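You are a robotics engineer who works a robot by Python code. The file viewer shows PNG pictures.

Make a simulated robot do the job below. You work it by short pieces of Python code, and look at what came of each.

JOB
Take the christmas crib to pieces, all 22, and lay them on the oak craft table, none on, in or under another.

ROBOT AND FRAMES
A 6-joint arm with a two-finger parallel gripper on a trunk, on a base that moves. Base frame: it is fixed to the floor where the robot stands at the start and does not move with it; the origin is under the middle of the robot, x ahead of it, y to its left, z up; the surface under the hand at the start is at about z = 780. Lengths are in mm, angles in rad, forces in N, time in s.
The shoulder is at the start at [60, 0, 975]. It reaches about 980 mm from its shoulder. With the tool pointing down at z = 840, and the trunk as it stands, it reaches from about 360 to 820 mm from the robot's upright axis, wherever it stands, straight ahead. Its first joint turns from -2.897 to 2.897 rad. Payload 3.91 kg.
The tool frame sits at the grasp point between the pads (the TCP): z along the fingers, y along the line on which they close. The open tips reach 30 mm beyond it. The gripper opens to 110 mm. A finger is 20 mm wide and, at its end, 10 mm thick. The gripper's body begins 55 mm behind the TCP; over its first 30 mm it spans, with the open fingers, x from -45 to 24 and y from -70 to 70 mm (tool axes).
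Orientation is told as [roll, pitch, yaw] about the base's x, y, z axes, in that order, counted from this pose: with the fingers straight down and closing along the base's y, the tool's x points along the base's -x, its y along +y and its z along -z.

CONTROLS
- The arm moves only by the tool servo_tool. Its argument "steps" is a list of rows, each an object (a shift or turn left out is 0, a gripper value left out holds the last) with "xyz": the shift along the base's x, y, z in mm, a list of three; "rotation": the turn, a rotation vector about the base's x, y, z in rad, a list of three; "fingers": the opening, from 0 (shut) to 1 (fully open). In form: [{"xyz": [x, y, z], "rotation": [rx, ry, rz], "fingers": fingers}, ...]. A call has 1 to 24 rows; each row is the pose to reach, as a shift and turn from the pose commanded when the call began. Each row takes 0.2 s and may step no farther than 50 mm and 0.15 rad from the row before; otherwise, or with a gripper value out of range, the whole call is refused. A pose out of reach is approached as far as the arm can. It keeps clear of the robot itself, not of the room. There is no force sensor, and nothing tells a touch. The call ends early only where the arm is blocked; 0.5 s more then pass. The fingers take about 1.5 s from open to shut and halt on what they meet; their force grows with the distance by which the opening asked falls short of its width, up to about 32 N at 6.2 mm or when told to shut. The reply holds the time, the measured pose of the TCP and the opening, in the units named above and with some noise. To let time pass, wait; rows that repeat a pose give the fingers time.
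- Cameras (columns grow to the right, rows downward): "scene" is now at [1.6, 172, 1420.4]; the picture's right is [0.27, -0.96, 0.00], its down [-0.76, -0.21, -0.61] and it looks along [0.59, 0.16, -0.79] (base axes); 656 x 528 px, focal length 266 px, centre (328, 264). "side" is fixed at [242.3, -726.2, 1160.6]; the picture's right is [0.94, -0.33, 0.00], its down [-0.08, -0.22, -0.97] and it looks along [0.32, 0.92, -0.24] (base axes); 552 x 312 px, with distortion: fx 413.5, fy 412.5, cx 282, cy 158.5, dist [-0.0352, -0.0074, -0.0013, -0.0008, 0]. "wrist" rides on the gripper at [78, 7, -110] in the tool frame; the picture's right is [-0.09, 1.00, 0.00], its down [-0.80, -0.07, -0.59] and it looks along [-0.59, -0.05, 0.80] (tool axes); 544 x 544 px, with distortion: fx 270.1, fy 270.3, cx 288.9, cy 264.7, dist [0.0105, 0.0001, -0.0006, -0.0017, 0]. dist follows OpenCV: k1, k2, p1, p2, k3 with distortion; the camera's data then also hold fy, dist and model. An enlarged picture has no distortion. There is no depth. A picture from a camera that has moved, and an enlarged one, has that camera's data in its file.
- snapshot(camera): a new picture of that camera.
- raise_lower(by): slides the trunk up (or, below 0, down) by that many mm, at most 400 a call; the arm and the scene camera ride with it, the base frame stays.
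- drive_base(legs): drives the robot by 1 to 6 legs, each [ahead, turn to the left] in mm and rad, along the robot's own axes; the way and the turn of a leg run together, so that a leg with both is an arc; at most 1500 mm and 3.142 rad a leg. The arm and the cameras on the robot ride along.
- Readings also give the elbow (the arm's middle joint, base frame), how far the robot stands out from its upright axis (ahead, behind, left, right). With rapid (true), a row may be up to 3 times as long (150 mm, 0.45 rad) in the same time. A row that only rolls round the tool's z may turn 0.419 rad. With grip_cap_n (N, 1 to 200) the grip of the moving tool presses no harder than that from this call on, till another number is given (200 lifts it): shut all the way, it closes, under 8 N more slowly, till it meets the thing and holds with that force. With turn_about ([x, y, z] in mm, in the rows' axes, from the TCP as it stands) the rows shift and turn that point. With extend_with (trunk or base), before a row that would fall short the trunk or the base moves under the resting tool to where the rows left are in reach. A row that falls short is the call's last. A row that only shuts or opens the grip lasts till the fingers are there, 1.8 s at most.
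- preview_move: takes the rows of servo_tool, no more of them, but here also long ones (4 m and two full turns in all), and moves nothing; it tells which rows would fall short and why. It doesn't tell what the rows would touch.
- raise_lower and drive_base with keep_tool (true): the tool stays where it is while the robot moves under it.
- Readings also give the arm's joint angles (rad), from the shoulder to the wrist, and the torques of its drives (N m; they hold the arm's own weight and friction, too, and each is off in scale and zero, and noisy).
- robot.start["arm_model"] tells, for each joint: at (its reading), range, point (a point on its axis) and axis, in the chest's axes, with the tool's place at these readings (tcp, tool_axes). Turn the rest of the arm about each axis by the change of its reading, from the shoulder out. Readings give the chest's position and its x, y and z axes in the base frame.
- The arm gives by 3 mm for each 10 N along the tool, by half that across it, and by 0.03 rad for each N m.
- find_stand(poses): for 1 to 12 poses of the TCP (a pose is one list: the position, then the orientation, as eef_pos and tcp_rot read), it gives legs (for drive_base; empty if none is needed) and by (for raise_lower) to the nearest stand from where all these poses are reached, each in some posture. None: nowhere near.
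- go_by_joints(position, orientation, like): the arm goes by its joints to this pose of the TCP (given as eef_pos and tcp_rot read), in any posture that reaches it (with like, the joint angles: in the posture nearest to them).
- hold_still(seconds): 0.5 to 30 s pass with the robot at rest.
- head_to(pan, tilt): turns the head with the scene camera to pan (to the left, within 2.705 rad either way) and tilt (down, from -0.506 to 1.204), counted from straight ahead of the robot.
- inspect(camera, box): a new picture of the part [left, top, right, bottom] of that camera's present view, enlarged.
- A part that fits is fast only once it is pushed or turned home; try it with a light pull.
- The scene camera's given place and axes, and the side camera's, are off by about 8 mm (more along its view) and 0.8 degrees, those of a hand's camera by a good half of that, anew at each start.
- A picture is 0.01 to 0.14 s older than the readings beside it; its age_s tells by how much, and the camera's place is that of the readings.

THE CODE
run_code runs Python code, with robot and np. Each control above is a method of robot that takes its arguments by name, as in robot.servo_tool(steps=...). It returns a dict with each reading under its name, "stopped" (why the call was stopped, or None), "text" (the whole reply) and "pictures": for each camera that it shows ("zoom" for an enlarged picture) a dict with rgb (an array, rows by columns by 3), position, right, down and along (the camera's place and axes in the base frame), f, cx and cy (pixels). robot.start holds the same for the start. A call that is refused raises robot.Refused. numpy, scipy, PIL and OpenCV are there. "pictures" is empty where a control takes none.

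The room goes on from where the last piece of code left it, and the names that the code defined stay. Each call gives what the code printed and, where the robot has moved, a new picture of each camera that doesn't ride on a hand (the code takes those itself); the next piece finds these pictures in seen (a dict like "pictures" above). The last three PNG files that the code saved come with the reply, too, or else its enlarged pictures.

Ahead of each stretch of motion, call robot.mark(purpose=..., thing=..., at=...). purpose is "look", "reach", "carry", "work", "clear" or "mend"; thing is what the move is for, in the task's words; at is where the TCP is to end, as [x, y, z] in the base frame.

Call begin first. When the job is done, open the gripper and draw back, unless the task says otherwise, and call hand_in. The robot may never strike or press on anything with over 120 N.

Request:
begin()

```text
The code runs in /workdir/runs/start0.
time_s: 0.0
eef_pos: [428.7, -97.6, 1115.6]
tcp_rot: [0.0, 0.001, 0.0]
grip_width: 109.8
joint angles: [0.257, -0.061, 0.0, 1.883, 0.0, 1.319, -0.257]
joint torques: [-0.21, -8.92, 0.13, -8.14, -0.02, 0.06, 0.02]
elbow: [71.4, -0.1, 1376.5]
trunk travel left (down, up): [-400.0, 210.0]
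robot x, y, heading: [-0.1, 1.9, -0.003]
stands out: [476.0, 260.0, 263.0, 263.0]
chest position: [0.7, -0.1, 975.2]
chest axes: [[1.0, 0.0, -0.0001], [0.0, 1.0, 0.0], [0.0001, 0.0, 1.0]]
head pan, tilt: [0.274, 0.916]
at 0 s; pictures: scene, side
```

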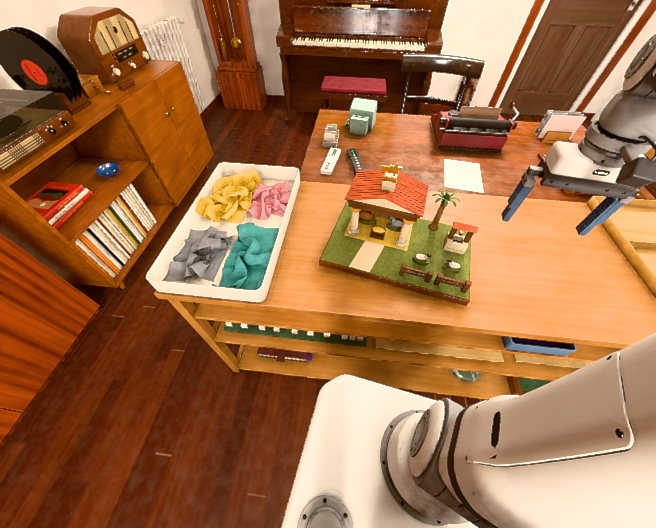

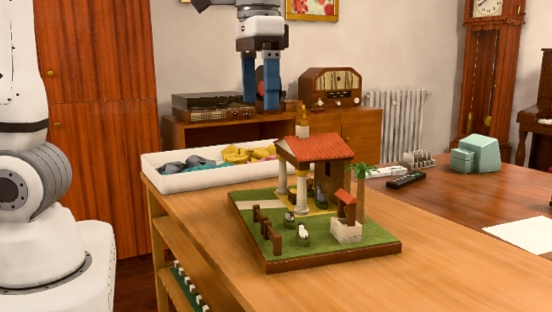

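```python
print(robot.start.keys())
print(robot.start['arm_model'])
from PIL import Image
a=robot.inspect(camera='scene',box=[310,150,490,310])
Image.fromarray(a['pictures']['zoom']['rgb']).save('a.png')
b=robot.inspect(camera='side',box=[215,90,415,285])
Image.fromarray(b['pictures']['zoom']['rgb']).save('b.png')
c=robot.snapshot(camera='wrist')
Image.fromarray(c['pictures']['wrist']['rgb']).save('c.png')
for p in (a['pictures']['zoom'],b['pictures']['zoom'],c['pictures']['wrist']):
    print({k:(v if k!='rgb' else v.shape) for k,v in p.items()})
print(a['text'])
```

```text
dict_keys(['stopped', 'text', 'time_s', 'eef_pos', 'tcp_rot', 'grip_width', 'joint angles', 'joint torques', 'elbow', 'trunk travel left (down, up)', 'robot x, y, heading', 'stands out', 'chest position', 'chest axes', 'head pan, tilt', 'pictures', 'arm_model'])
{'at': [0.25726, -0.06144, 0.0, 1.88356, -0.00035, 1.31929, -0.25691], 'range': [[-2.86234, 2.86234], [-1.46608, 2.05949], [0.0, 0.0], [0.03491, 2.56563], [-2.86234, 2.86234], [-2.00713, 2.00713], [-3.00197, 3.00197]], 'point': [[60.0, 0.0, -159.8], [60.0, 0.0, 0.2], [52.8, 1.9, 119.9], [72.7, -3.4, 401.7], [192.7, -35.0, 408.9], [428.3, -97.0, 346.3], [428.3, -97.0, 276.3]], 'axis': [[0.0001, 0.0, -1.0], [0.2545, 0.9671, 0.0], [0.0, 0.0, 0.0], [0.2545, 0.9671, 0.0], [0.9367, -0.2465, -0.2488], [0.2544, 0.9671, -0.0003], [0.0001, -0.0003, -1.0]], 'slides': [False, False, False, False, False, False, False], 'tcp': [428.4, -97.0, 141.3], 'tool_axes': [[-1.0, 0.0003, -0.0001], [0.0003, 1.0, -0.0003], [0.0001, -0.0003, -1.0]]}
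{'position': array([   1.6,  172. , 1420.4]), 'right': array([ 0.2705, -0.9627,  0.    ]), 'down': array([-0.7634, -0.2145, -0.6093]), 'along': array([ 0.5866,  0.1648, -0.7929]), 'f': 879.6, 'cx': 90.4, 'cy': 376.2, 'age_s': 0.052, 'rgb': (528, 656, 3)}
{'position': array([ 242.3, -726.2, 1160.6]), 'right': array([ 0.9432, -0.3323,  0.    ]), 'down': array([-0.0788, -0.2236, -0.9715]), 'along': array([ 0.3229,  0.9163, -0.237 ]), 'f': 660.2, 'cx': 222.5, 'cy': 110.0, 'age_s': 0.034, 'rgb': (315, 552, 3)}
{'position': array([ 350.3,  -89.3, 1228.2]), 'right': array([ 8.800e-02,  9.961e-01, -2.000e-04]), 'down': array([ 0.801 , -0.0706,  0.5946]), 'along': array([ 0.5923, -0.0524, -0.804 ]), 'f': 270.1, 'cx': 288.9, 'cy': 264.7, 'fy': 270.3, 'dist': array([ 0.0105,  0.0001, -0.0006, -0.0017,  0.    ]), 'model': 'radial', 'age_s': 0.055, 'rgb': (544, 544, 3)}
3.30 times; it has an f, cx and cy of its own
at 0 s; pictures: a.png, b.png, c.png
```

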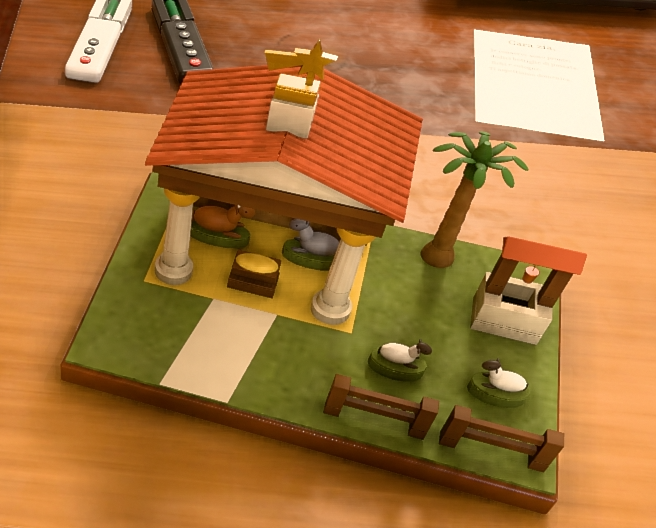

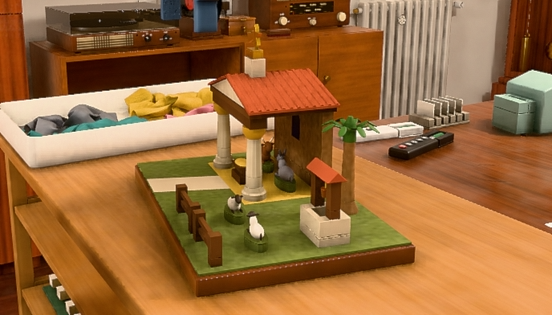

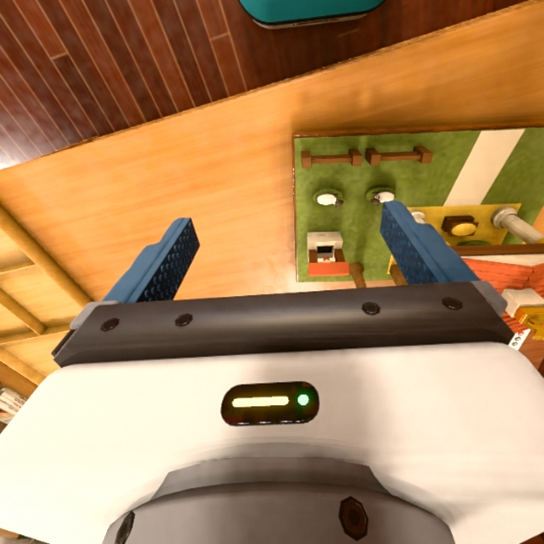

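```python
def zoom(cam,box,name=None,scale=1):
    r=robot.inspect(camera=cam,box=[int(x) for x in box]); p=r['pictures']['zoom']
    if name:
        im=Image.fromarray(p['rgb'])
        if scale!=1: im=im.resize((int(im.width*scale),int(im.height*scale)),Image.LANCZOS)
        im.save(name)
    return p
z1=zoom('scene',[335,158,445,246],'a.png',1.7)
z2=zoom('side',[255,95,385,168],'b.png',2)
z3=zoom('side',[255,150,385,223],'c.png',2)
```

```text
at 0 s; pictures: a.png, b.png, c.png
```

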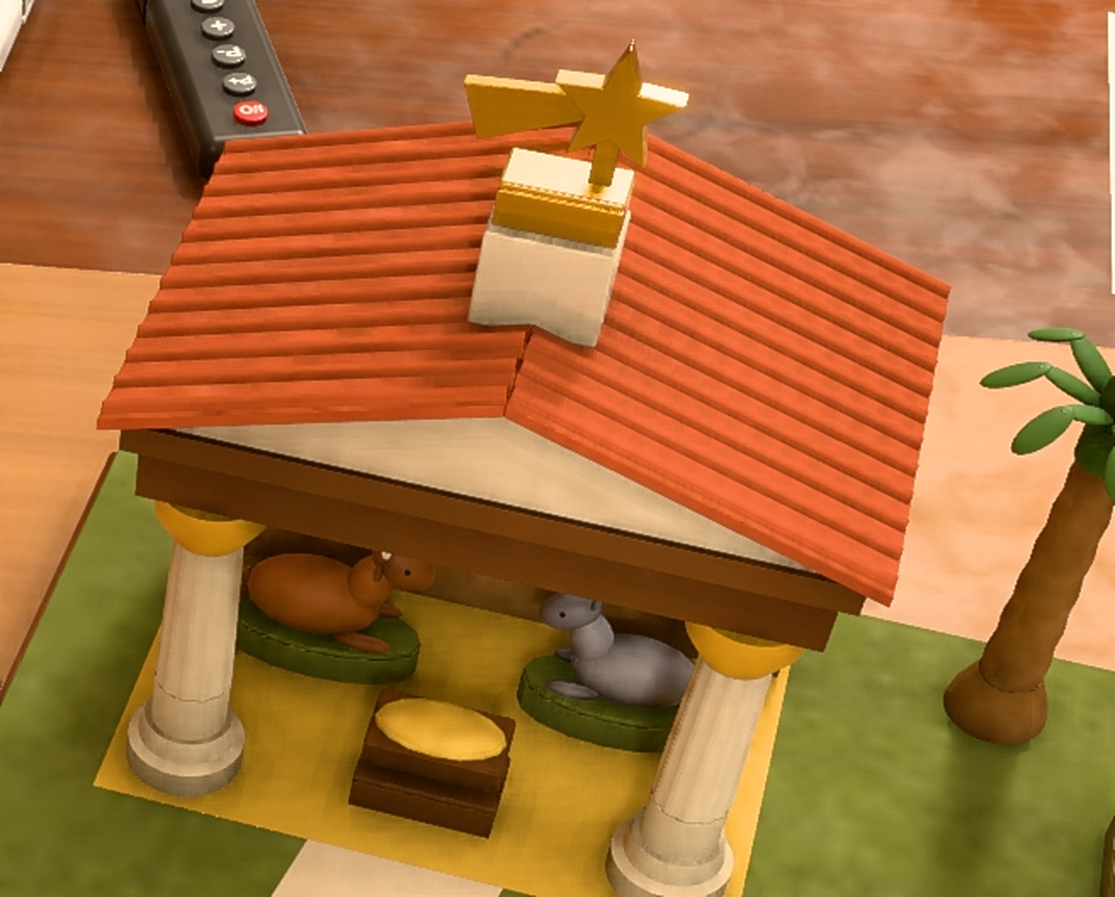

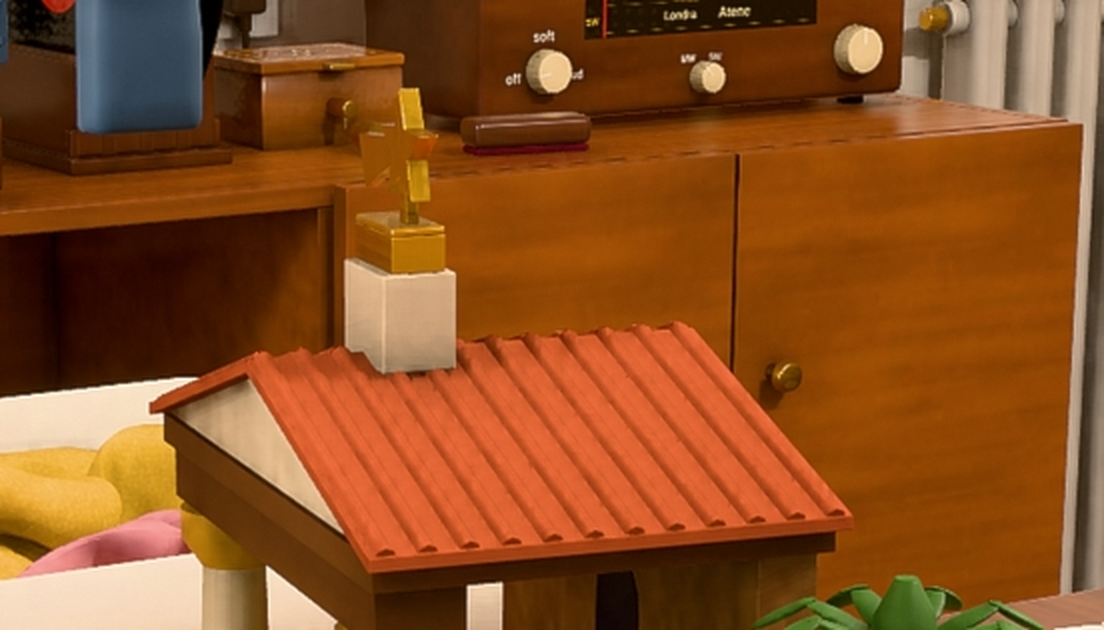

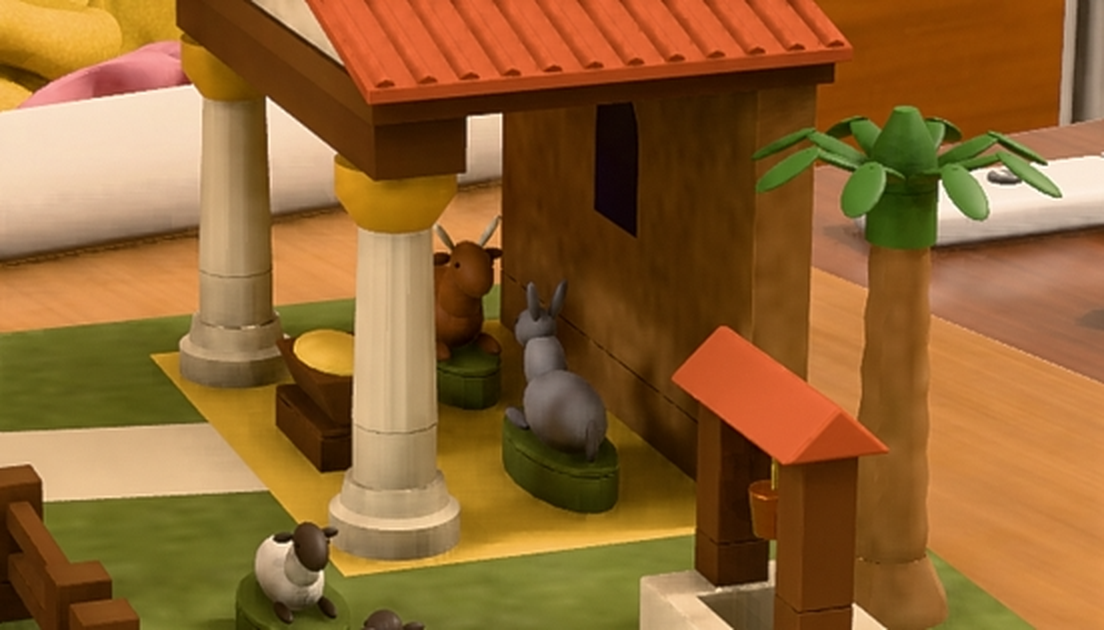

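```python
z4=zoom('scene',[390,215,490,305],'a.png',1.7)
z5=zoom('side',[235,185,385,280],'b.png',2)
z6=zoom('scene',[400,178,490,258],'c.png',1.7)
```

```text
at 0 s; pictures: a.png, b.png, c.png
```

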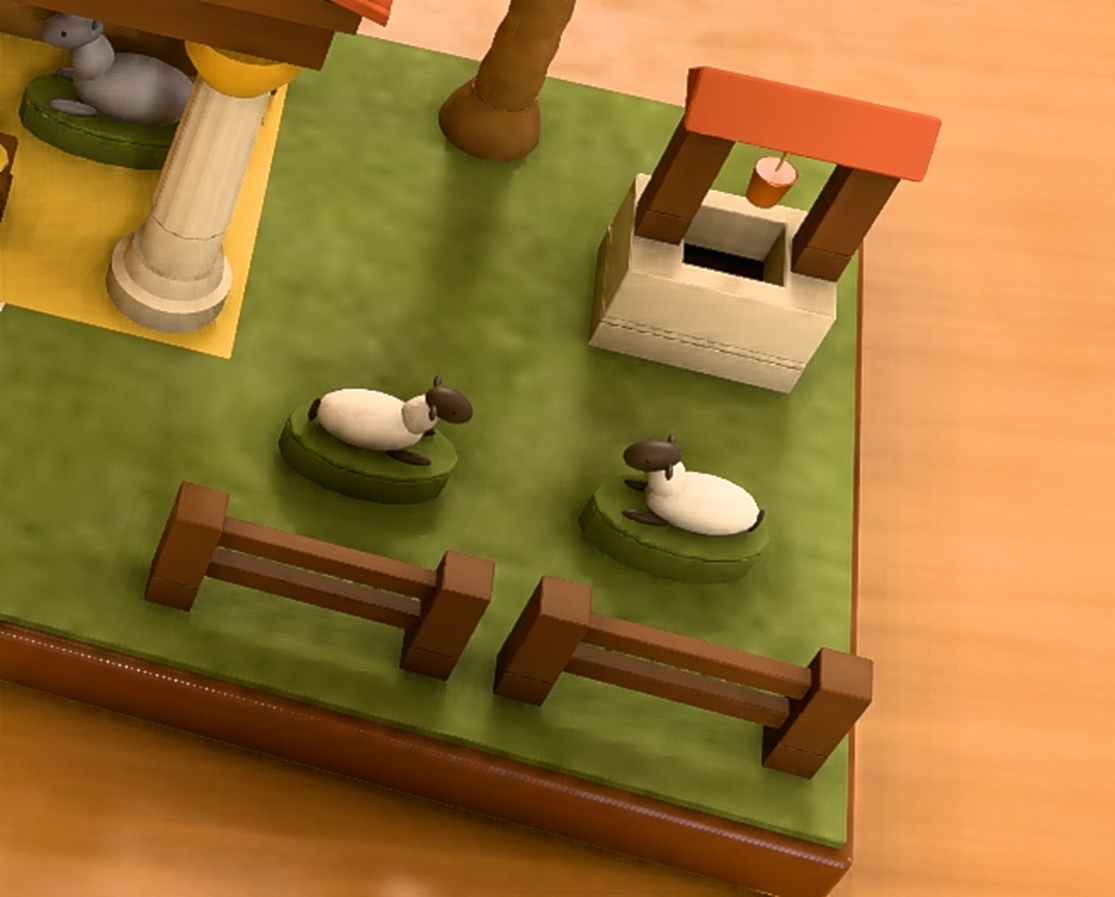

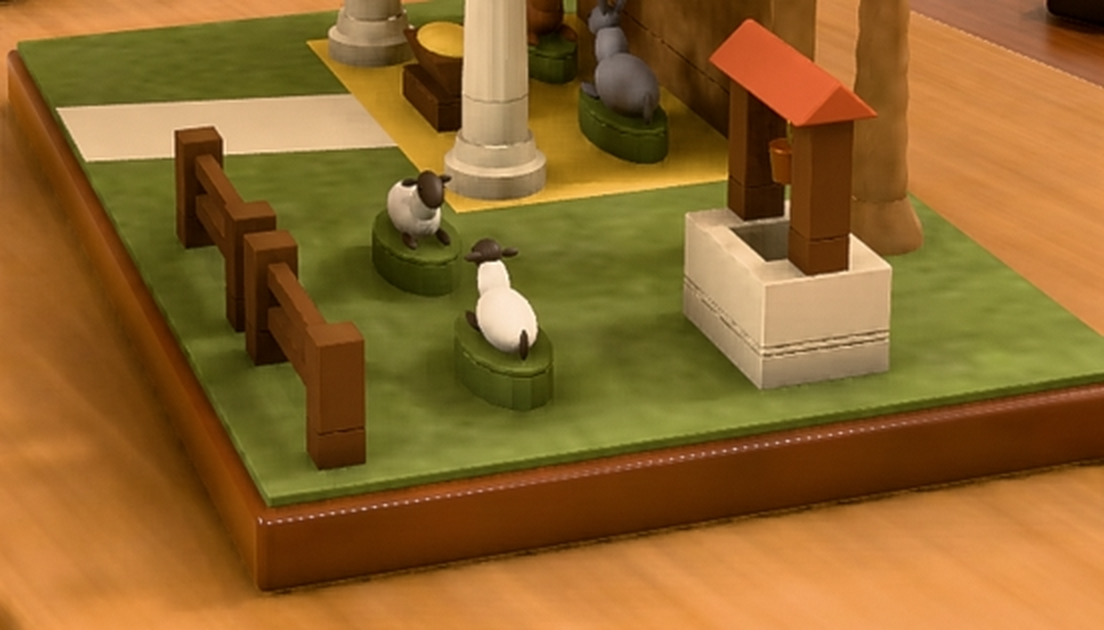

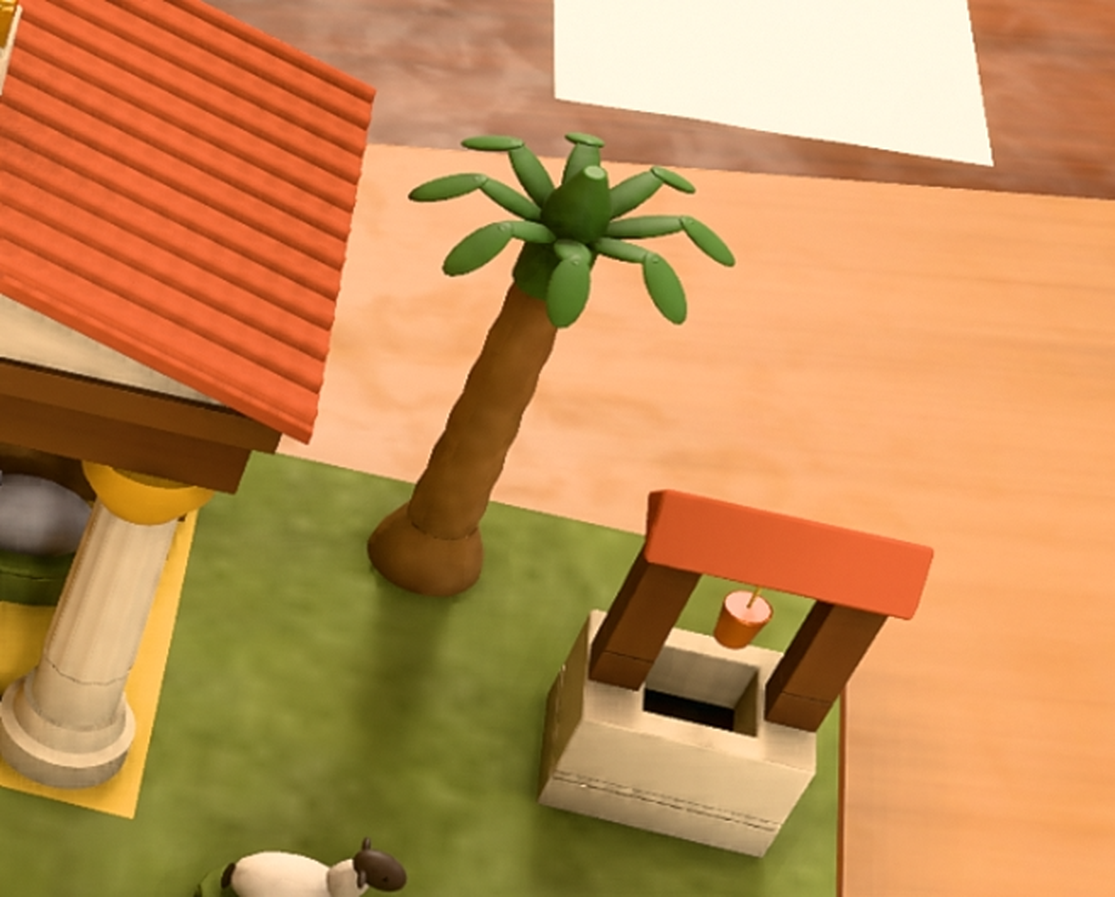

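```python
import cv2, pickle
from scipy.spatial.transform import Rotation as Rot
from scipy.optimize import least_squares
np.set_printoptions(precision=1,suppress=True,linewidth=150)
def camR(p): return np.array([p['right'],p['down'],p['along']],float)
def Kd(p):
    K=np.array([[p['f'],0,p['cx']],[0,p.get('fy',p['f']),p['cy']],[0,0,1.]])
    d=np.array(p['dist'],float) if 'dist' in p else np.zeros(5)
    return K,d
def ray(p,uv):
    K,d=Kd(p)
    x=cv2.undistortPoints(np.array([[uv]],float),K,d)[0,0]
    v=camR(p).T@np.array([x[0],x[1],1.]); return np.array(p['position'],float),v/np.linalg.norm(v)
def onz(p,uv,z):
    o,v=ray(p,uv); return o+v*(z-o[2])/v[2]
def proj(p,X):
    X=np.atleast_2d(np.array(X,float)); K,d=Kd(p)
    Xc=(X-p['position'])@camR(p).T
    return cv2.projectPoints(Xc,np.zeros(3),np.zeros(3),K,d)[0][:,0]
def tri(*obs):
    A=np.zeros((3,3));b=np.zeros(3);rs=[ray(p,uv) for p,uv in obs]
    for o,v in rs:
        M=np.eye(3)-np.outer(v,v);A+=M;b+=M@o
    X=np.linalg.solve(A,b)
    return X,[round(float(np.linalg.norm(np.cross(X-o,v))),1) for o,v in rs]
S0=robot.start['pictures']['scene'];D0=robot.start['pictures']['side'];W0=c['pictures']['wrist']
for uv in [(155,293),(400,322),(620,346),(298,181),(450,191),(590,200),(593,199),(656,310),(592,230),(262,301),(299,168)]:
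    print(uv,onz(S0,uv,780))
print('wrist')
for uv in [(0,168),(270,92),(530,0),(0,200),(85,305),(293,135),(296,281)]:
    print(uv,onz(W0,uv,780))
def u(s,x,y): return ((x+.5)/s-.5,(y+.5)/s-.5)
print('star tip',tri((z1,u(1.7,631,42)),(z2,u(2,410,89))))
print('roof FR',tri((z1,u(1.7,892,604)),(z2,u(2,370,573))))
print('roof BR',tri((z1,u(1.7,950,290)),(z2,u(2,853,517))))
print('roof FL',tri((z1,u(1.7,98,427)),(z2,u(2,150,412))))
print('base FR',tri((z4,u(1.7,845,845)),(z5,u(2,270,499))))
print('yellow FR',tri((z4,u(1.7,230,357)),(z5,u(2,457,211))))
print('well FR',tri((z4,u(1.7,790,392)),(z5,u(2,760,388))))
print('palm top',tri((z6,u(1.7,595,173)),(z3,u(2,906,107))))
z7=zoom('scene',[290,140,656,400],'a.png',1.7)
z8=zoom('side',[130,120,552,312],'b.png',2)
```

```text
(155, 293) [246.  743.2 780. ]
(400, 322) [343.1  73.8 780. ]
(620, 346) [ 424.9 -452.5  780. ]
(298, 181) [844.6 533.  780. ]
(450, 191) [942.3 -50.1 780. ]
(590, 200) [1027.6 -551.2  780. ]
(593, 199) [1037.1 -563.7  780. ]
(656, 310) [ 563.3 -581.8  780. ]
(592, 230) [ 854.  -509.9  780. ]
(262, 301) [303.5 444.5 780. ]
(299, 168) [931.  559.3 780. ]
wrist
(0, 168) [ 447.1 -564.4  780. ]
(270, 92) [ 379.6 -118.2  780. ]
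(530, 0) [317.4 201.6 780. ]
(0, 200) [ 498.4 -603.5  780. ]
(85, 305) [ 754.3 -595.   780. ]
(293, 135) [437.  -90.6 780. ]
(296, 281) [ 725.4 -107.1  780. ]
star tip (array([ 613. ,  170.5, 1056.4]), [3.2, 3.2])
roof FR (array([564.2,  75.1, 944.6]), [2.4, 2.4])
roof BR (array([697.5,  68. , 949.3]), [1.0, 1.0])
roof FL (array([575.2, 286.5, 945.5]), [3.2, 3.2])
base FR (array([439.3, -87.8, 810.4]), [0.1, 0.1])
yellow FR (array([561.4,  84.3, 813.2]), [1.1, 1.1])
well FR (array([593. , -76.6, 813.9]), [0.2, 0.2])
palm top (array([681.8,  13. , 947.8]), [0.9, 0.9])
at 0 s; pictures: a.png, b.png
```

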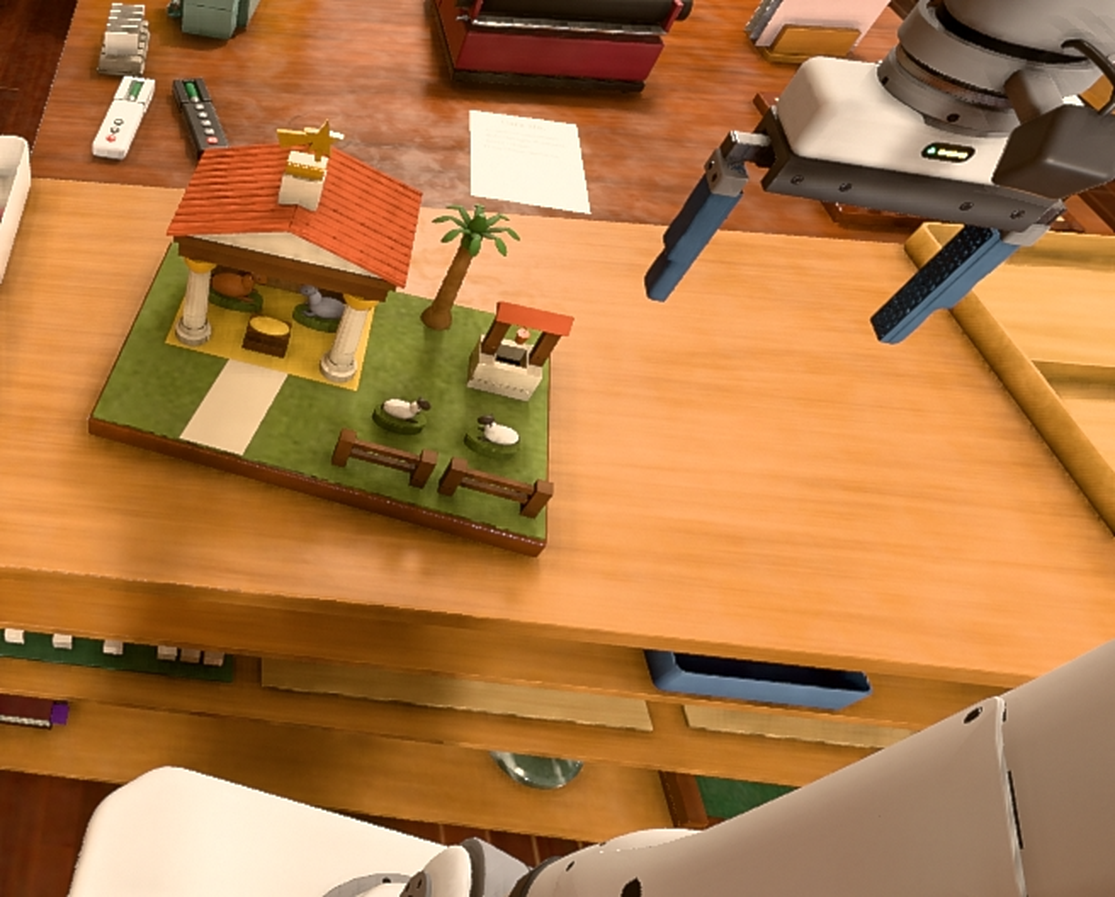

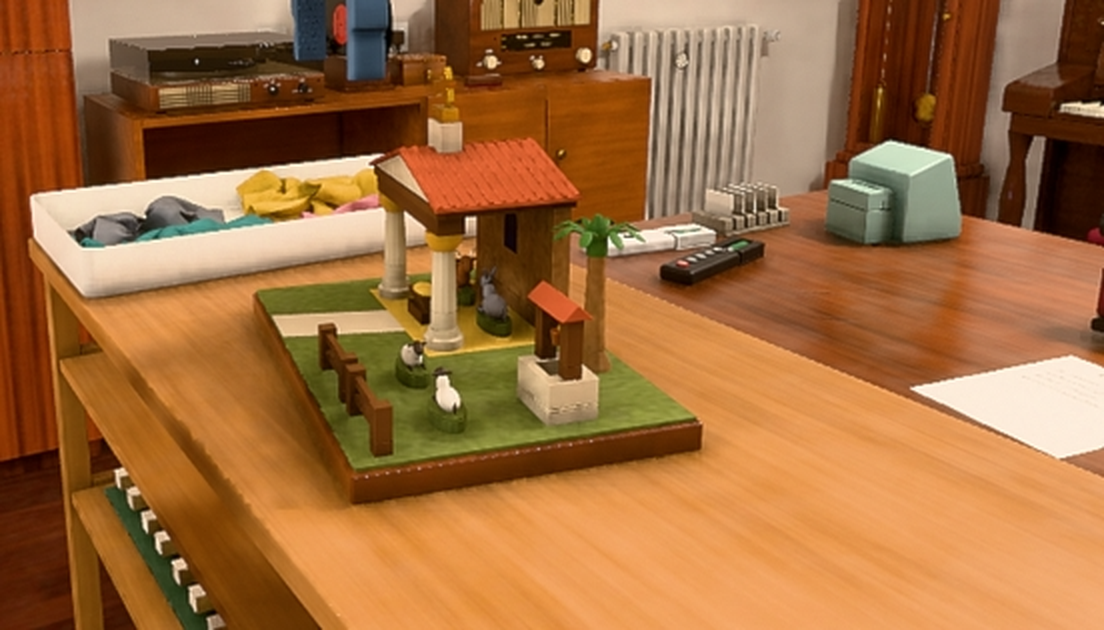

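```python
w1=zoom('wrist',[280,115,460,295],'a.png',2)
w2=zoom('wrist',[400,110,544,254],'b.png',2)
w3=zoom('wrist',[420,230,544,354],'c.png',2)
st0=robot.start
print(w1['f'],w1['cx'],w1['cy'],w1['position'],w1['along'])
```

```text
816.7 26.9 451.3 [ 350.3  -89.3 1228.2] [ 0.6 -0.1 -0.8]
at 0 s; pictures: a.png, b.png, c.png
```

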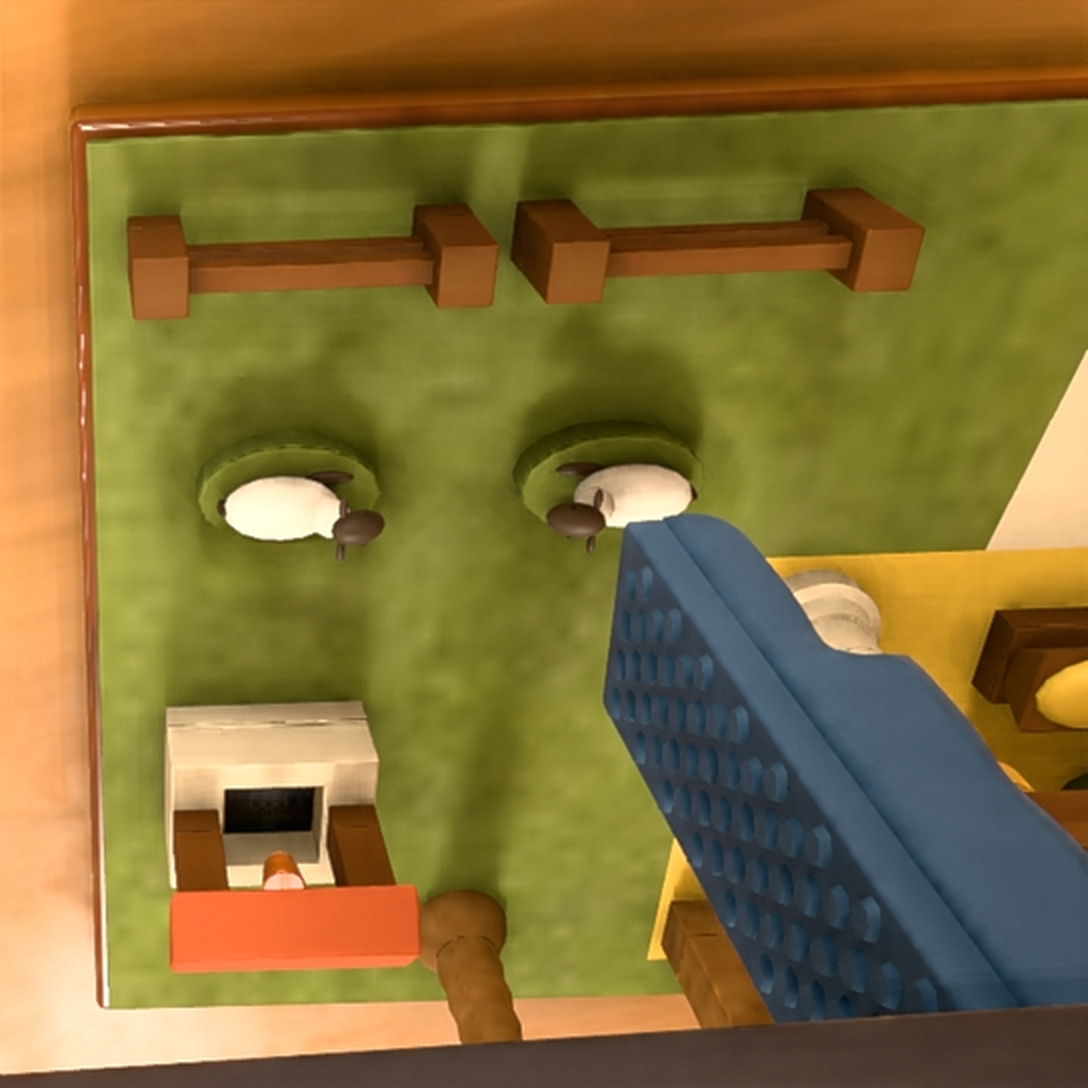

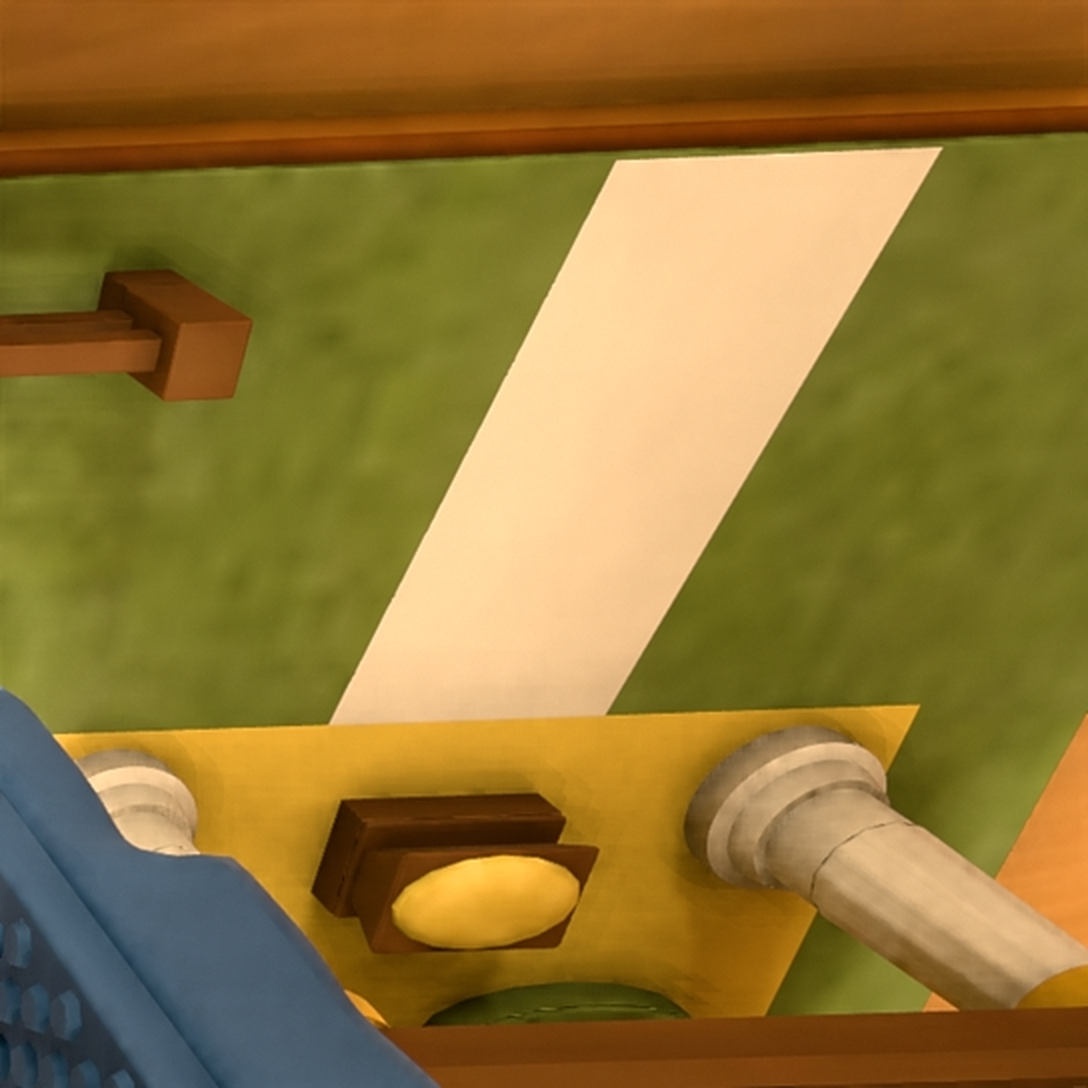

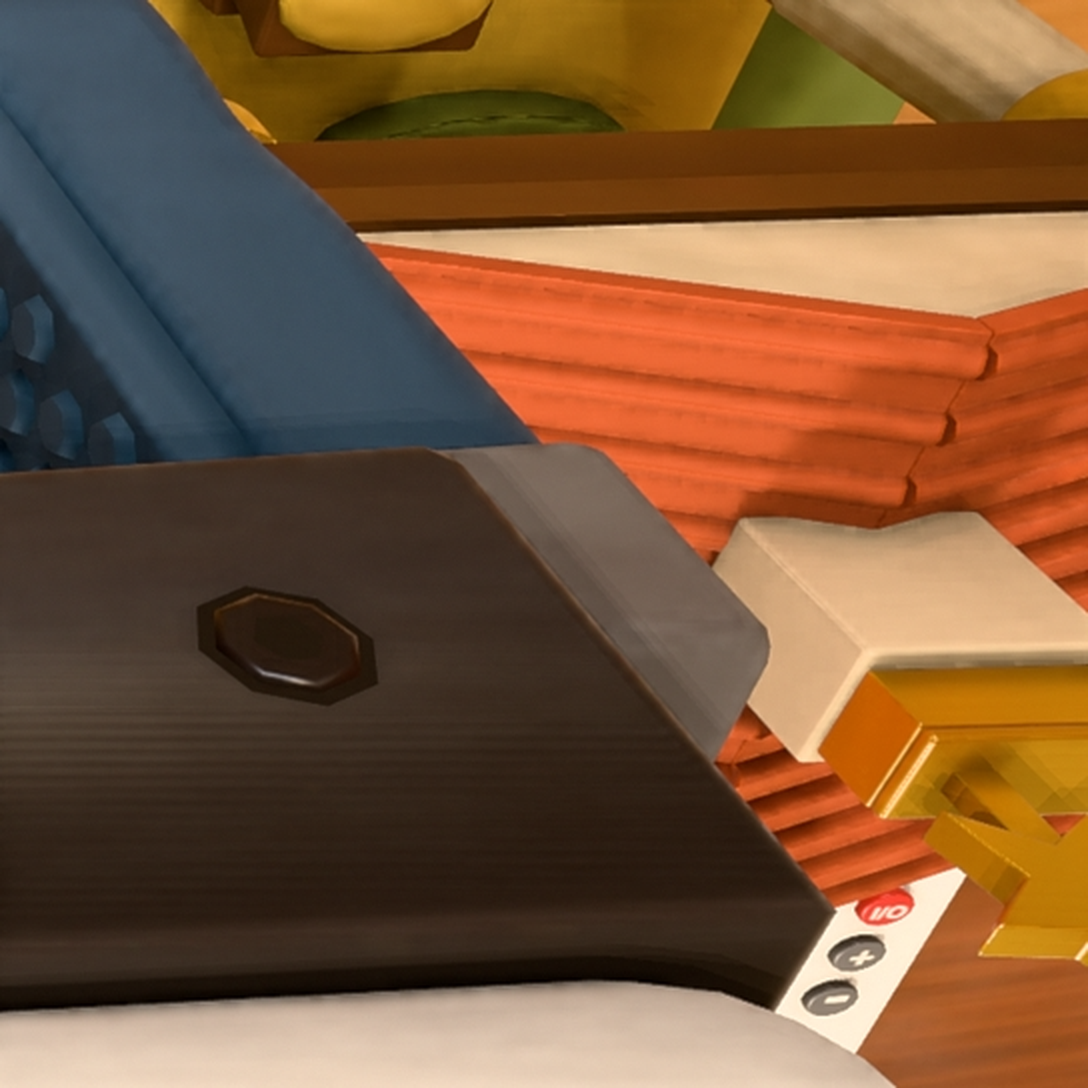

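```python
OBS=[]
def add(p,cam,s,pts,view=None,sig=2.0):
    for n,(x,y) in pts.items(): OBS.append((n,p,cam,view,u(s,x,y),sig/s))
add(z4,'scene',1.7,dict(gFR=(845,845),yFR=(230,357),wbFR=(790,392),wbFL=(589,344),wtFR=(835,319),f1BL=(822,648),f1BR=(873,660),f1FR=(866,703),f1FL=(815,692),wrFR=(921,181),wrFL=(685,132),wrRR=(940,120),wrRL=(703,67),
   f2BL=(542,576),f2BR=(592,587),f3BL=(445,551),f3BR=(495,562),f4BL=(181,483),f4BR=(229,493)))
add(w1,'wrist',2,dict(gFR=(87,143),gBR=(109,1005),wbFR=(166,708),wbFL=(361,702),wtFR=(172,768),wtFL=(378,761),f1FR=(130,258),f1FL=(188,256),f1BL=(189,316),f1BR=(133,319),
   f2BL=(493,305),f2BR=(436,307),f3BL=(601,301),f3BR=(547,303),f4FR=(866,229),f4FL=(924,227),f4BL=(909,289),f4BR=(854,291),wrFR=(171,894),wrFL=(415,886),wrRR=(172,971),wrRL=(417,961),pBR=(986,549)),view=0)
add(w2,'wrist',2,dict(pFR=(617,160),pFL=(942,148),pBR=(330,724),pBL=(607,715),yFL=(920,705),f4FR=(180,322),f4FL=(252,320),f4BL=(233,398),f4BR=(165,400)),view=0)
add(w3,'wrist',2,dict(cTFR=(866,657),cBFR=(742,517),cBFL=(975,512),cTBR=(804,760)),view=0,sig=3)
add(z1,'scene',1.7,dict(yFL=(95,785),pBL=(306,840),pBR=(503,887),cTFL=(485,229),cTFR=(618,257),cBFL=(469,320),cBFR=(598,345),star=(631,42),rFR=(892,604),rFL=(98,427),rBR=(950,290)))
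add(z2,'side',2,dict(cTFR=(385,277),cTBR=(456,271),cTFL=(345,261),cBFR=(386,372),star=(410,89),rFR=(370,573),rFL=(150,412),rBR=(853,517)))
add(z5,'side',2,dict(gFR=(270,500),gFL=(18,42),pFL=(56,108),pFR=(85,161),pBR=(397,146),pBL=(350,94),yFL=(307,41),yFR=(457,211),wbFR=(760,388),wbFL=(683,311),wtFR=(763,281),wtFL=(685,214),
   f1FR=(318,344),f1BR=(364,338),f1FL=(305,326),f1BL=(350,322),f4FL=(175,130),f4BL=(213,127),f4FR=(183,141),f4BR=(222,137),wrFR=(794,124),wrRR=(838,80),wrRL=(750,19),wrFL=(710,62)))
add(z8,'side',2,dict(gBR=(696,418)))
CAL={k:np.zeros(6) for k in('scene','side','wrist')}
def fix(p,cam,d=None,dv=None):
    d=CAL[cam] if d is None else d
    R=camR(p); U,_,Vt=np.linalg.svd(R); R=U@Vt
    q=dict(p); pos=np.array(p['position'],float)+R.T@d[:3]
    R2=Rot.from_rotvec(d[3:]).as_matrix()@R
    if dv is not None:
        pos=pos+dv[:3]; R2=R2@Rot.from_rotvec(dv[3:]).as_matrix()
    q['position']=pos;q['right'],q['down'],q['along']=R2
    return q
FLAT=['gFR','gBR','gFL','yFR','yFL','pFR','pFL','pBR','pBL','wbFR','wbFL']
KNOWN={}
def BA(verbose=True):
    global PTS,DV
    names=[n for n in dict.fromkeys(o[0] for o in OBS) if sum(o[0]==n for o in OBS)>=2 or n in FLAT or n in KNOWN]
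    ob=[o for o in OBS if o[0] in names]
    views=sorted({o[3] for o in ob if o[3] is not None})
    X0=[]
    for n in names:
        oo=[(fix(o[1],o[2]),o[4]) for o in ob if o[0]==n]
        if n in KNOWN: X0.append(KNOWN[n][0])
        elif n in FLAT: X0.append(onz(oo[0][0],oo[0][1],810))
        else: X0.append(tri(*oo)[0])
    cams=['scene','side','wrist']
    groups={}
    for i,o in enumerate(ob): groups.setdefault(id(o[1]),[]).append(i)
    x0=np.concatenate([np.concatenate([CAL[k] for k in cams]),np.zeros(6*len(views)),[810.],np.ravel(X0)])
    nv=18+6*len(views)
    idx=np.array([names.index(o[0]) for o in ob]);uv=np.array([o[4] for o in ob]);sg=np.array([o[5] for o in ob])
    def f(x,raw=False):
        X=x[nv+1:].reshape(-1,3);r=np.zeros((len(ob),2))
        for g in groups.values():
            o=ob[g[0]];k=cams.index(o[2]);dv=None if o[3] is None else x[18+6*views.index(o[3]):][:6]
            r[g]=proj(fix(o[1],o[2],x[6*k:6*k+6],dv),X[idx[g]])-uv[g]
        if raw: return r/sg[:,None]
        pr=[x[0:6]/np.array([6,6,9,.01,.01,.01]),x[6:12]/np.array([6,6,9,.01,.01,.01]),x[12:18]/np.array([3.5,3.5,5,.006,.006,.006])]
        pr.append((x[18:nv].reshape(-1,6)/np.array([.4,.4,.4,.0012,.0012,.0012])).ravel())
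        pr.append([(X[names.index(n),2]-x[nv])/.3 for n in FLAT if n in names])
        for n,(P,s) in KNOWN.items():
            if n in names: pr.append((X[names.index(n)]-P)/s)
        return np.concatenate([(r/sg[:,None]).ravel()]+pr)
    s=least_squares(f,x0,loss='soft_l1',f_scale=2,x_scale='jac')
    x=s.x
    for k,cn in enumerate(cams): CAL[cn]=x[6*k:6*k+6]
    PTS=dict(zip(names,x[nv+1:].reshape(-1,3)));DV={v:x[18+6*i:24+6*i] for i,v in enumerate(views)}
    r=f(x,True);C=np.linalg.inv(s.jac.T@s.jac);sd=np.sqrt(np.diag(C))
    print('rms',round(float(np.sqrt((r**2).mean())),2),'plate z',x[nv].round(1),'+-',sd[nv].round(1))
    for k,cn in enumerate(cams): print(cn,CAL[cn][:3],CAL[cn][3:]*1000,'sd',sd[6*k:6*k+3],sd[6*k+3:6*k+6]*1000)
    for o,e in zip(ob,r):
        if np.linalg.norm(e)>2.5: print('bad',o[0],o[2],o[3],e)
    if verbose:
        for i,n in enumerate(names): print(n,PTS[n],sd[nv+1+3*i:nv+4+3*i])
BA()
fa=zoom('scene',[490,150,650,260],'a.png',1.7)
fb=zoom('side',[215,50,325,115],'b.png',2)
fc=zoom('wrist',[120,170,450,320],'c.png',2)
```

```text
rms 0.54 plate z 810.2 +- 5.5
scene [1.  7.8 6.3] [ 0.7 -3.5 10.2] sd [4.6 4.  5.1] [4.1 4.3 3.7]
side [-1.1 -1.5 -3.4] [  4.2  -0.6 -12.2] sd [4.1 4.1 6.8] [2.3 4.4 3.4]
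wrist [ 1.   2.1 -0.6] [-5.1  2.2 -0.1] sd [3.  3.1 3.7] [4.1 3.6 3.9]
bad wrRR wrist 0 [ 1.1 -2.9]
gFR [435.4 -89.4 810. ] [3.9 3.3 5.5]
yFR [557.5  81.4 810.3] [4.8 4.  5.5]
wbFR [590.1 -78.2 810.3] [4.9 3.5 5.5]
wbFL [593.  -21.1 810.3] [5.  3.6 5.5]
wtFR [589.9 -77.9 843.9] [4.8 3.5 5.3]
f1BL [466.5 -68.8 848. ] [4.1 3.3 5.2]
f1BR [466.  -81.4 848.4] [4.  3.3 5.2]
f1FR [452.9 -80.4 847.6] [4.  3.3 5.2]
f1FL [453.3 -67.8 847.4] [4.  3.3 5.2]
wrFR [597.5 -80.9 892.5] [4.8 3.5 4.9]
wrFL [601.3 -19.3 890.9] [4.9 3.6 5. ]
wrRR [611.2 -81.7 904.1] [4.9 3.5 4.9]
wrRL [615.1 -19.9 903.3] [5.  3.6 4.9]
f2BL [470.1   0.8 847.9] [4.2 3.5 5.3]
f2BR [469.6 -12.  848.2] [4.2 3.4 5.3]
f3BL [471.6  25.4 847.3] [4.2 3.5 5.3]
f3BR [470.7  12.9 848.5] [4.2 3.5 5.2]
f4BL [475.3  95.  847.2] [4.3 3.9 5.2]
f4BR [474.3  82.3 848.2] [4.3 3.8 5.2]
gBR [ 701.5 -102.6  810.1] [5.9 3.8 5.5]
wtFL [593.  -21.2 843. ] [4.9 3.6 5.3]
f4FR [460.7  82.  848.9] [4.2 3.8 5.2]
f4FL [461.7  95.  848.1] [4.3 3.9 5.3]
pBR [560.2 148.9 810.2] [5.  4.4 5.5]
pFR [449.6 174.6 810.2] [4.4 4.5 5.5]
pFL [452.9 234.  810.2] [4.5 5.  5.5]
pBL [563.2 208.6 810.1] [5.1 4.9 5.5]
yFL [567.  275.4 810.2] [5.2 5.4 5.5]
cTFR [ 600.8  159.8 1000.5] [5.  4.4 4.3]
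cBFR [600.1 159.6 973.9] [5.1 4.4 4.4]
cBFL [602.2 193.1 973.1] [5.1 4.6 4.5]
cTBR [ 621.2  159.3 1000.6] [5.3 4.5 4.4]
cTFL [ 602.3  193.8 1000.3] [5.2 4.6 4.3]
star [ 611.9  169.  1051.2] [5.2 4.4 4.1]
rFR [561.5  73.1 941. ] [4.7 3.8 4.6]
rFL [572.  283.3 941. ] [5.2 5.3 4.7]
rBR [696.2  66.5 944. ] [5.7 4.1 4.7]
gFL [456.4 317.9 810.2] [4.8 6.6 5.5]
at 0 s; pictures: a.png, b.png, c.png
```

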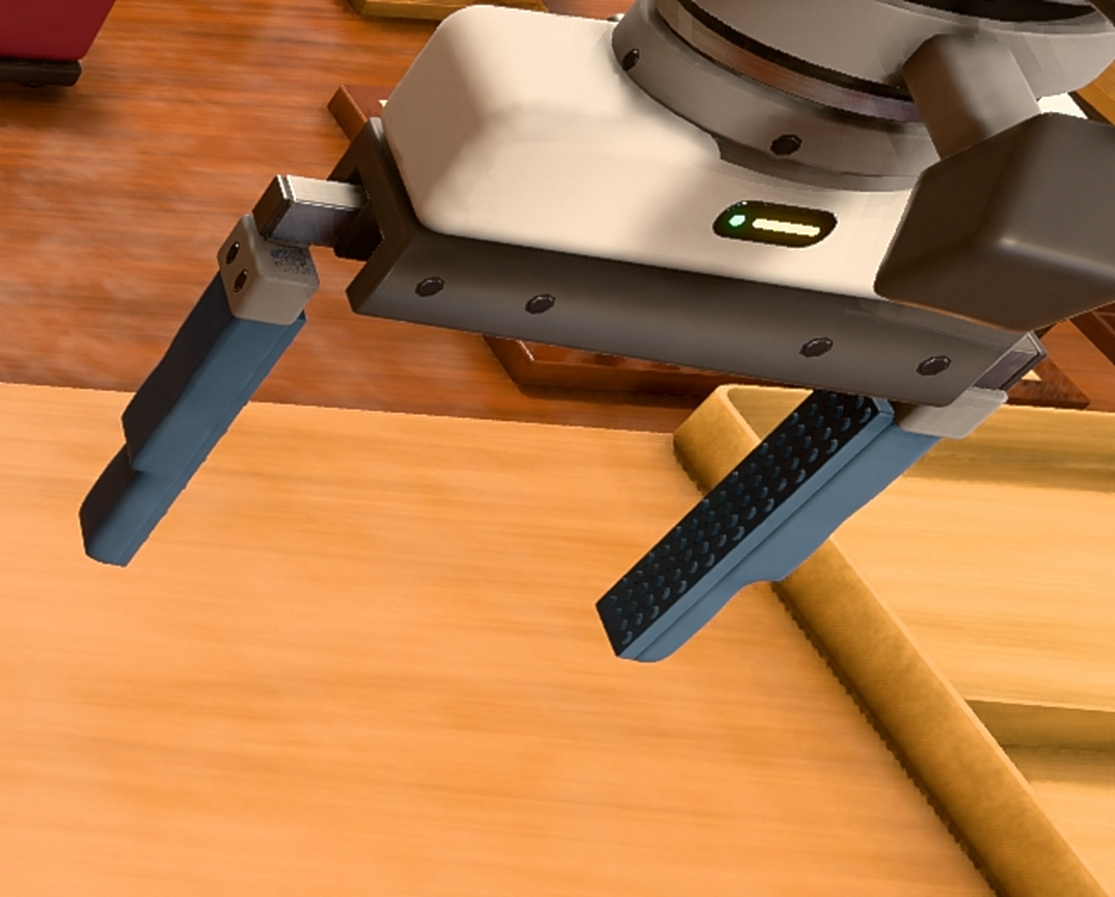

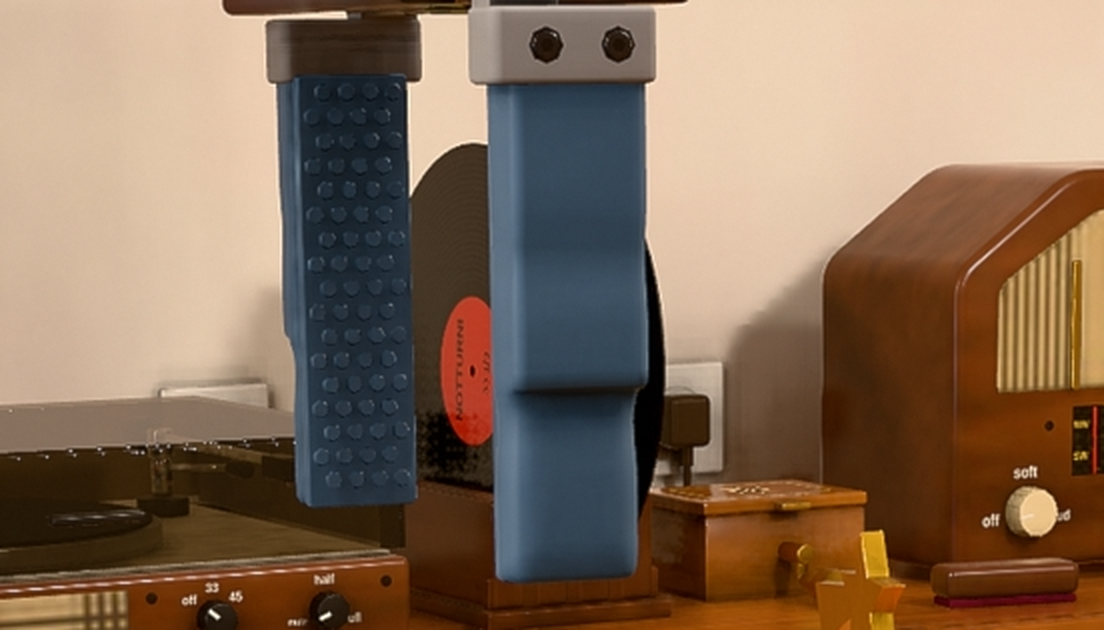

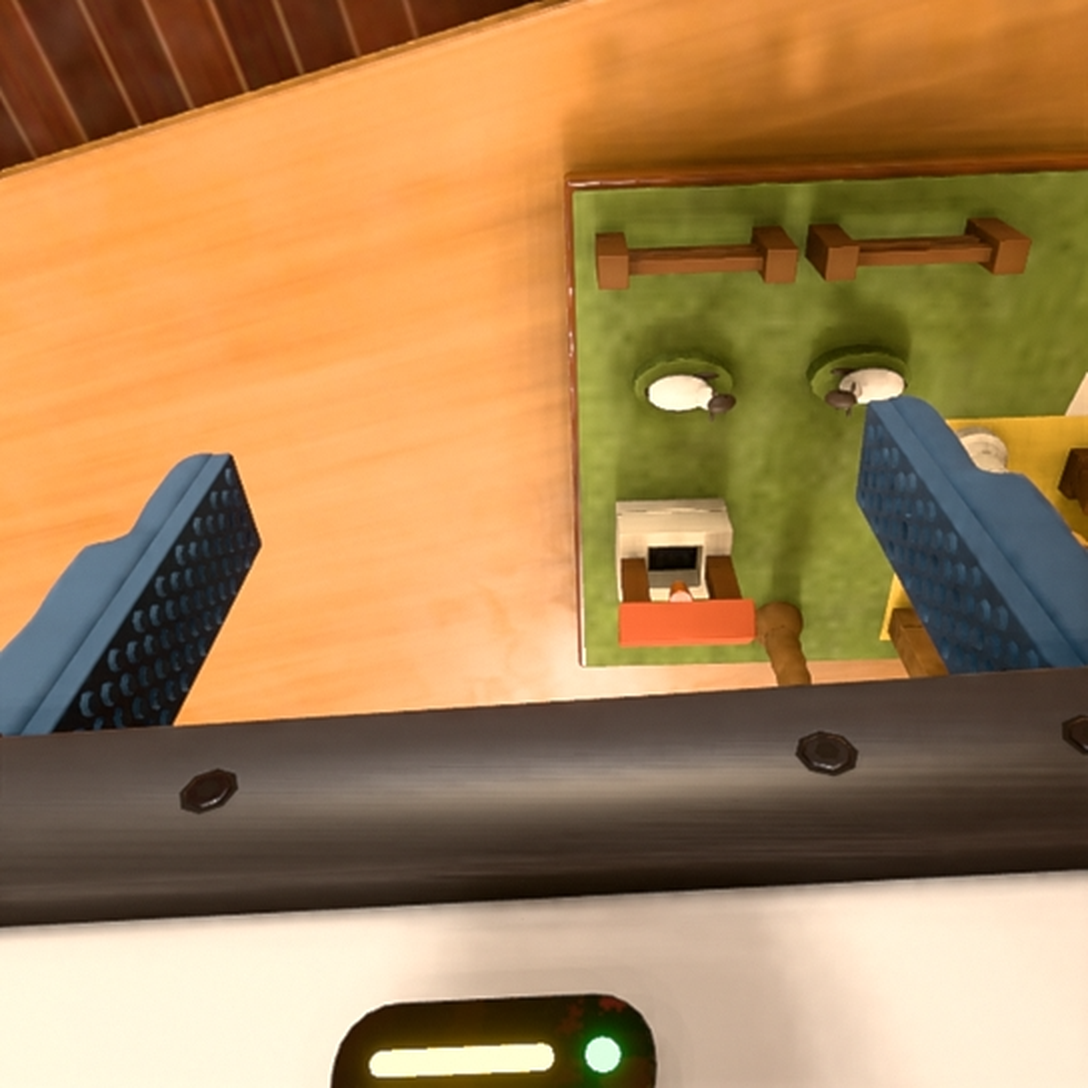

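```python
rs=[robot.snapshot(camera='side') for i in range(8)]
P=np.array([r['eef_pos'] for r in rs]);print(P.mean(0),P.std(0)*10, np.array([r['tcp_rot'] for r in rs])*1000,[r['grip_width'] for r in rs])
T0=P.mean(0)
for n,(a_,b_) in dict(tRn=(-10,-55),tRf=(10,-55),tLn=(-10,55),tLf=(10,55)).items():
    KNOWN[n]=(T0+np.array([a_,b_,-30.]),np.array([.6,.5,.6]))
add(fc,'wrist',2,dict(tRn=(231,455),tRf=(261,546),tLn=(868,403),tLf=(856,497)),view=0)
add(fa,'scene',1.7,dict(tRn=(620,656),tRf=(596,605),tLn=(126,565)))
add(fb,'side',2,dict(tLn=(310,505),tLf=(417,501)))
BA()
for n in KNOWN: print(n,PTS[n]-KNOWN[n][0])
```

```text
Traceback (most recent call last):
  File "code7", line 2, in <module>
    P=np.array([r['eef_pos'] for r in rs]);print(P.mean(0),P.std(0)*10, np.array([r['tcp_rot'] for r in rs])*1000,[r['grip_width'] for r in rs])
                ~^^^^^^^^^^^
KeyError: 'eef_pos'
at 0 s; pictures: none, as the robot has not moved
```

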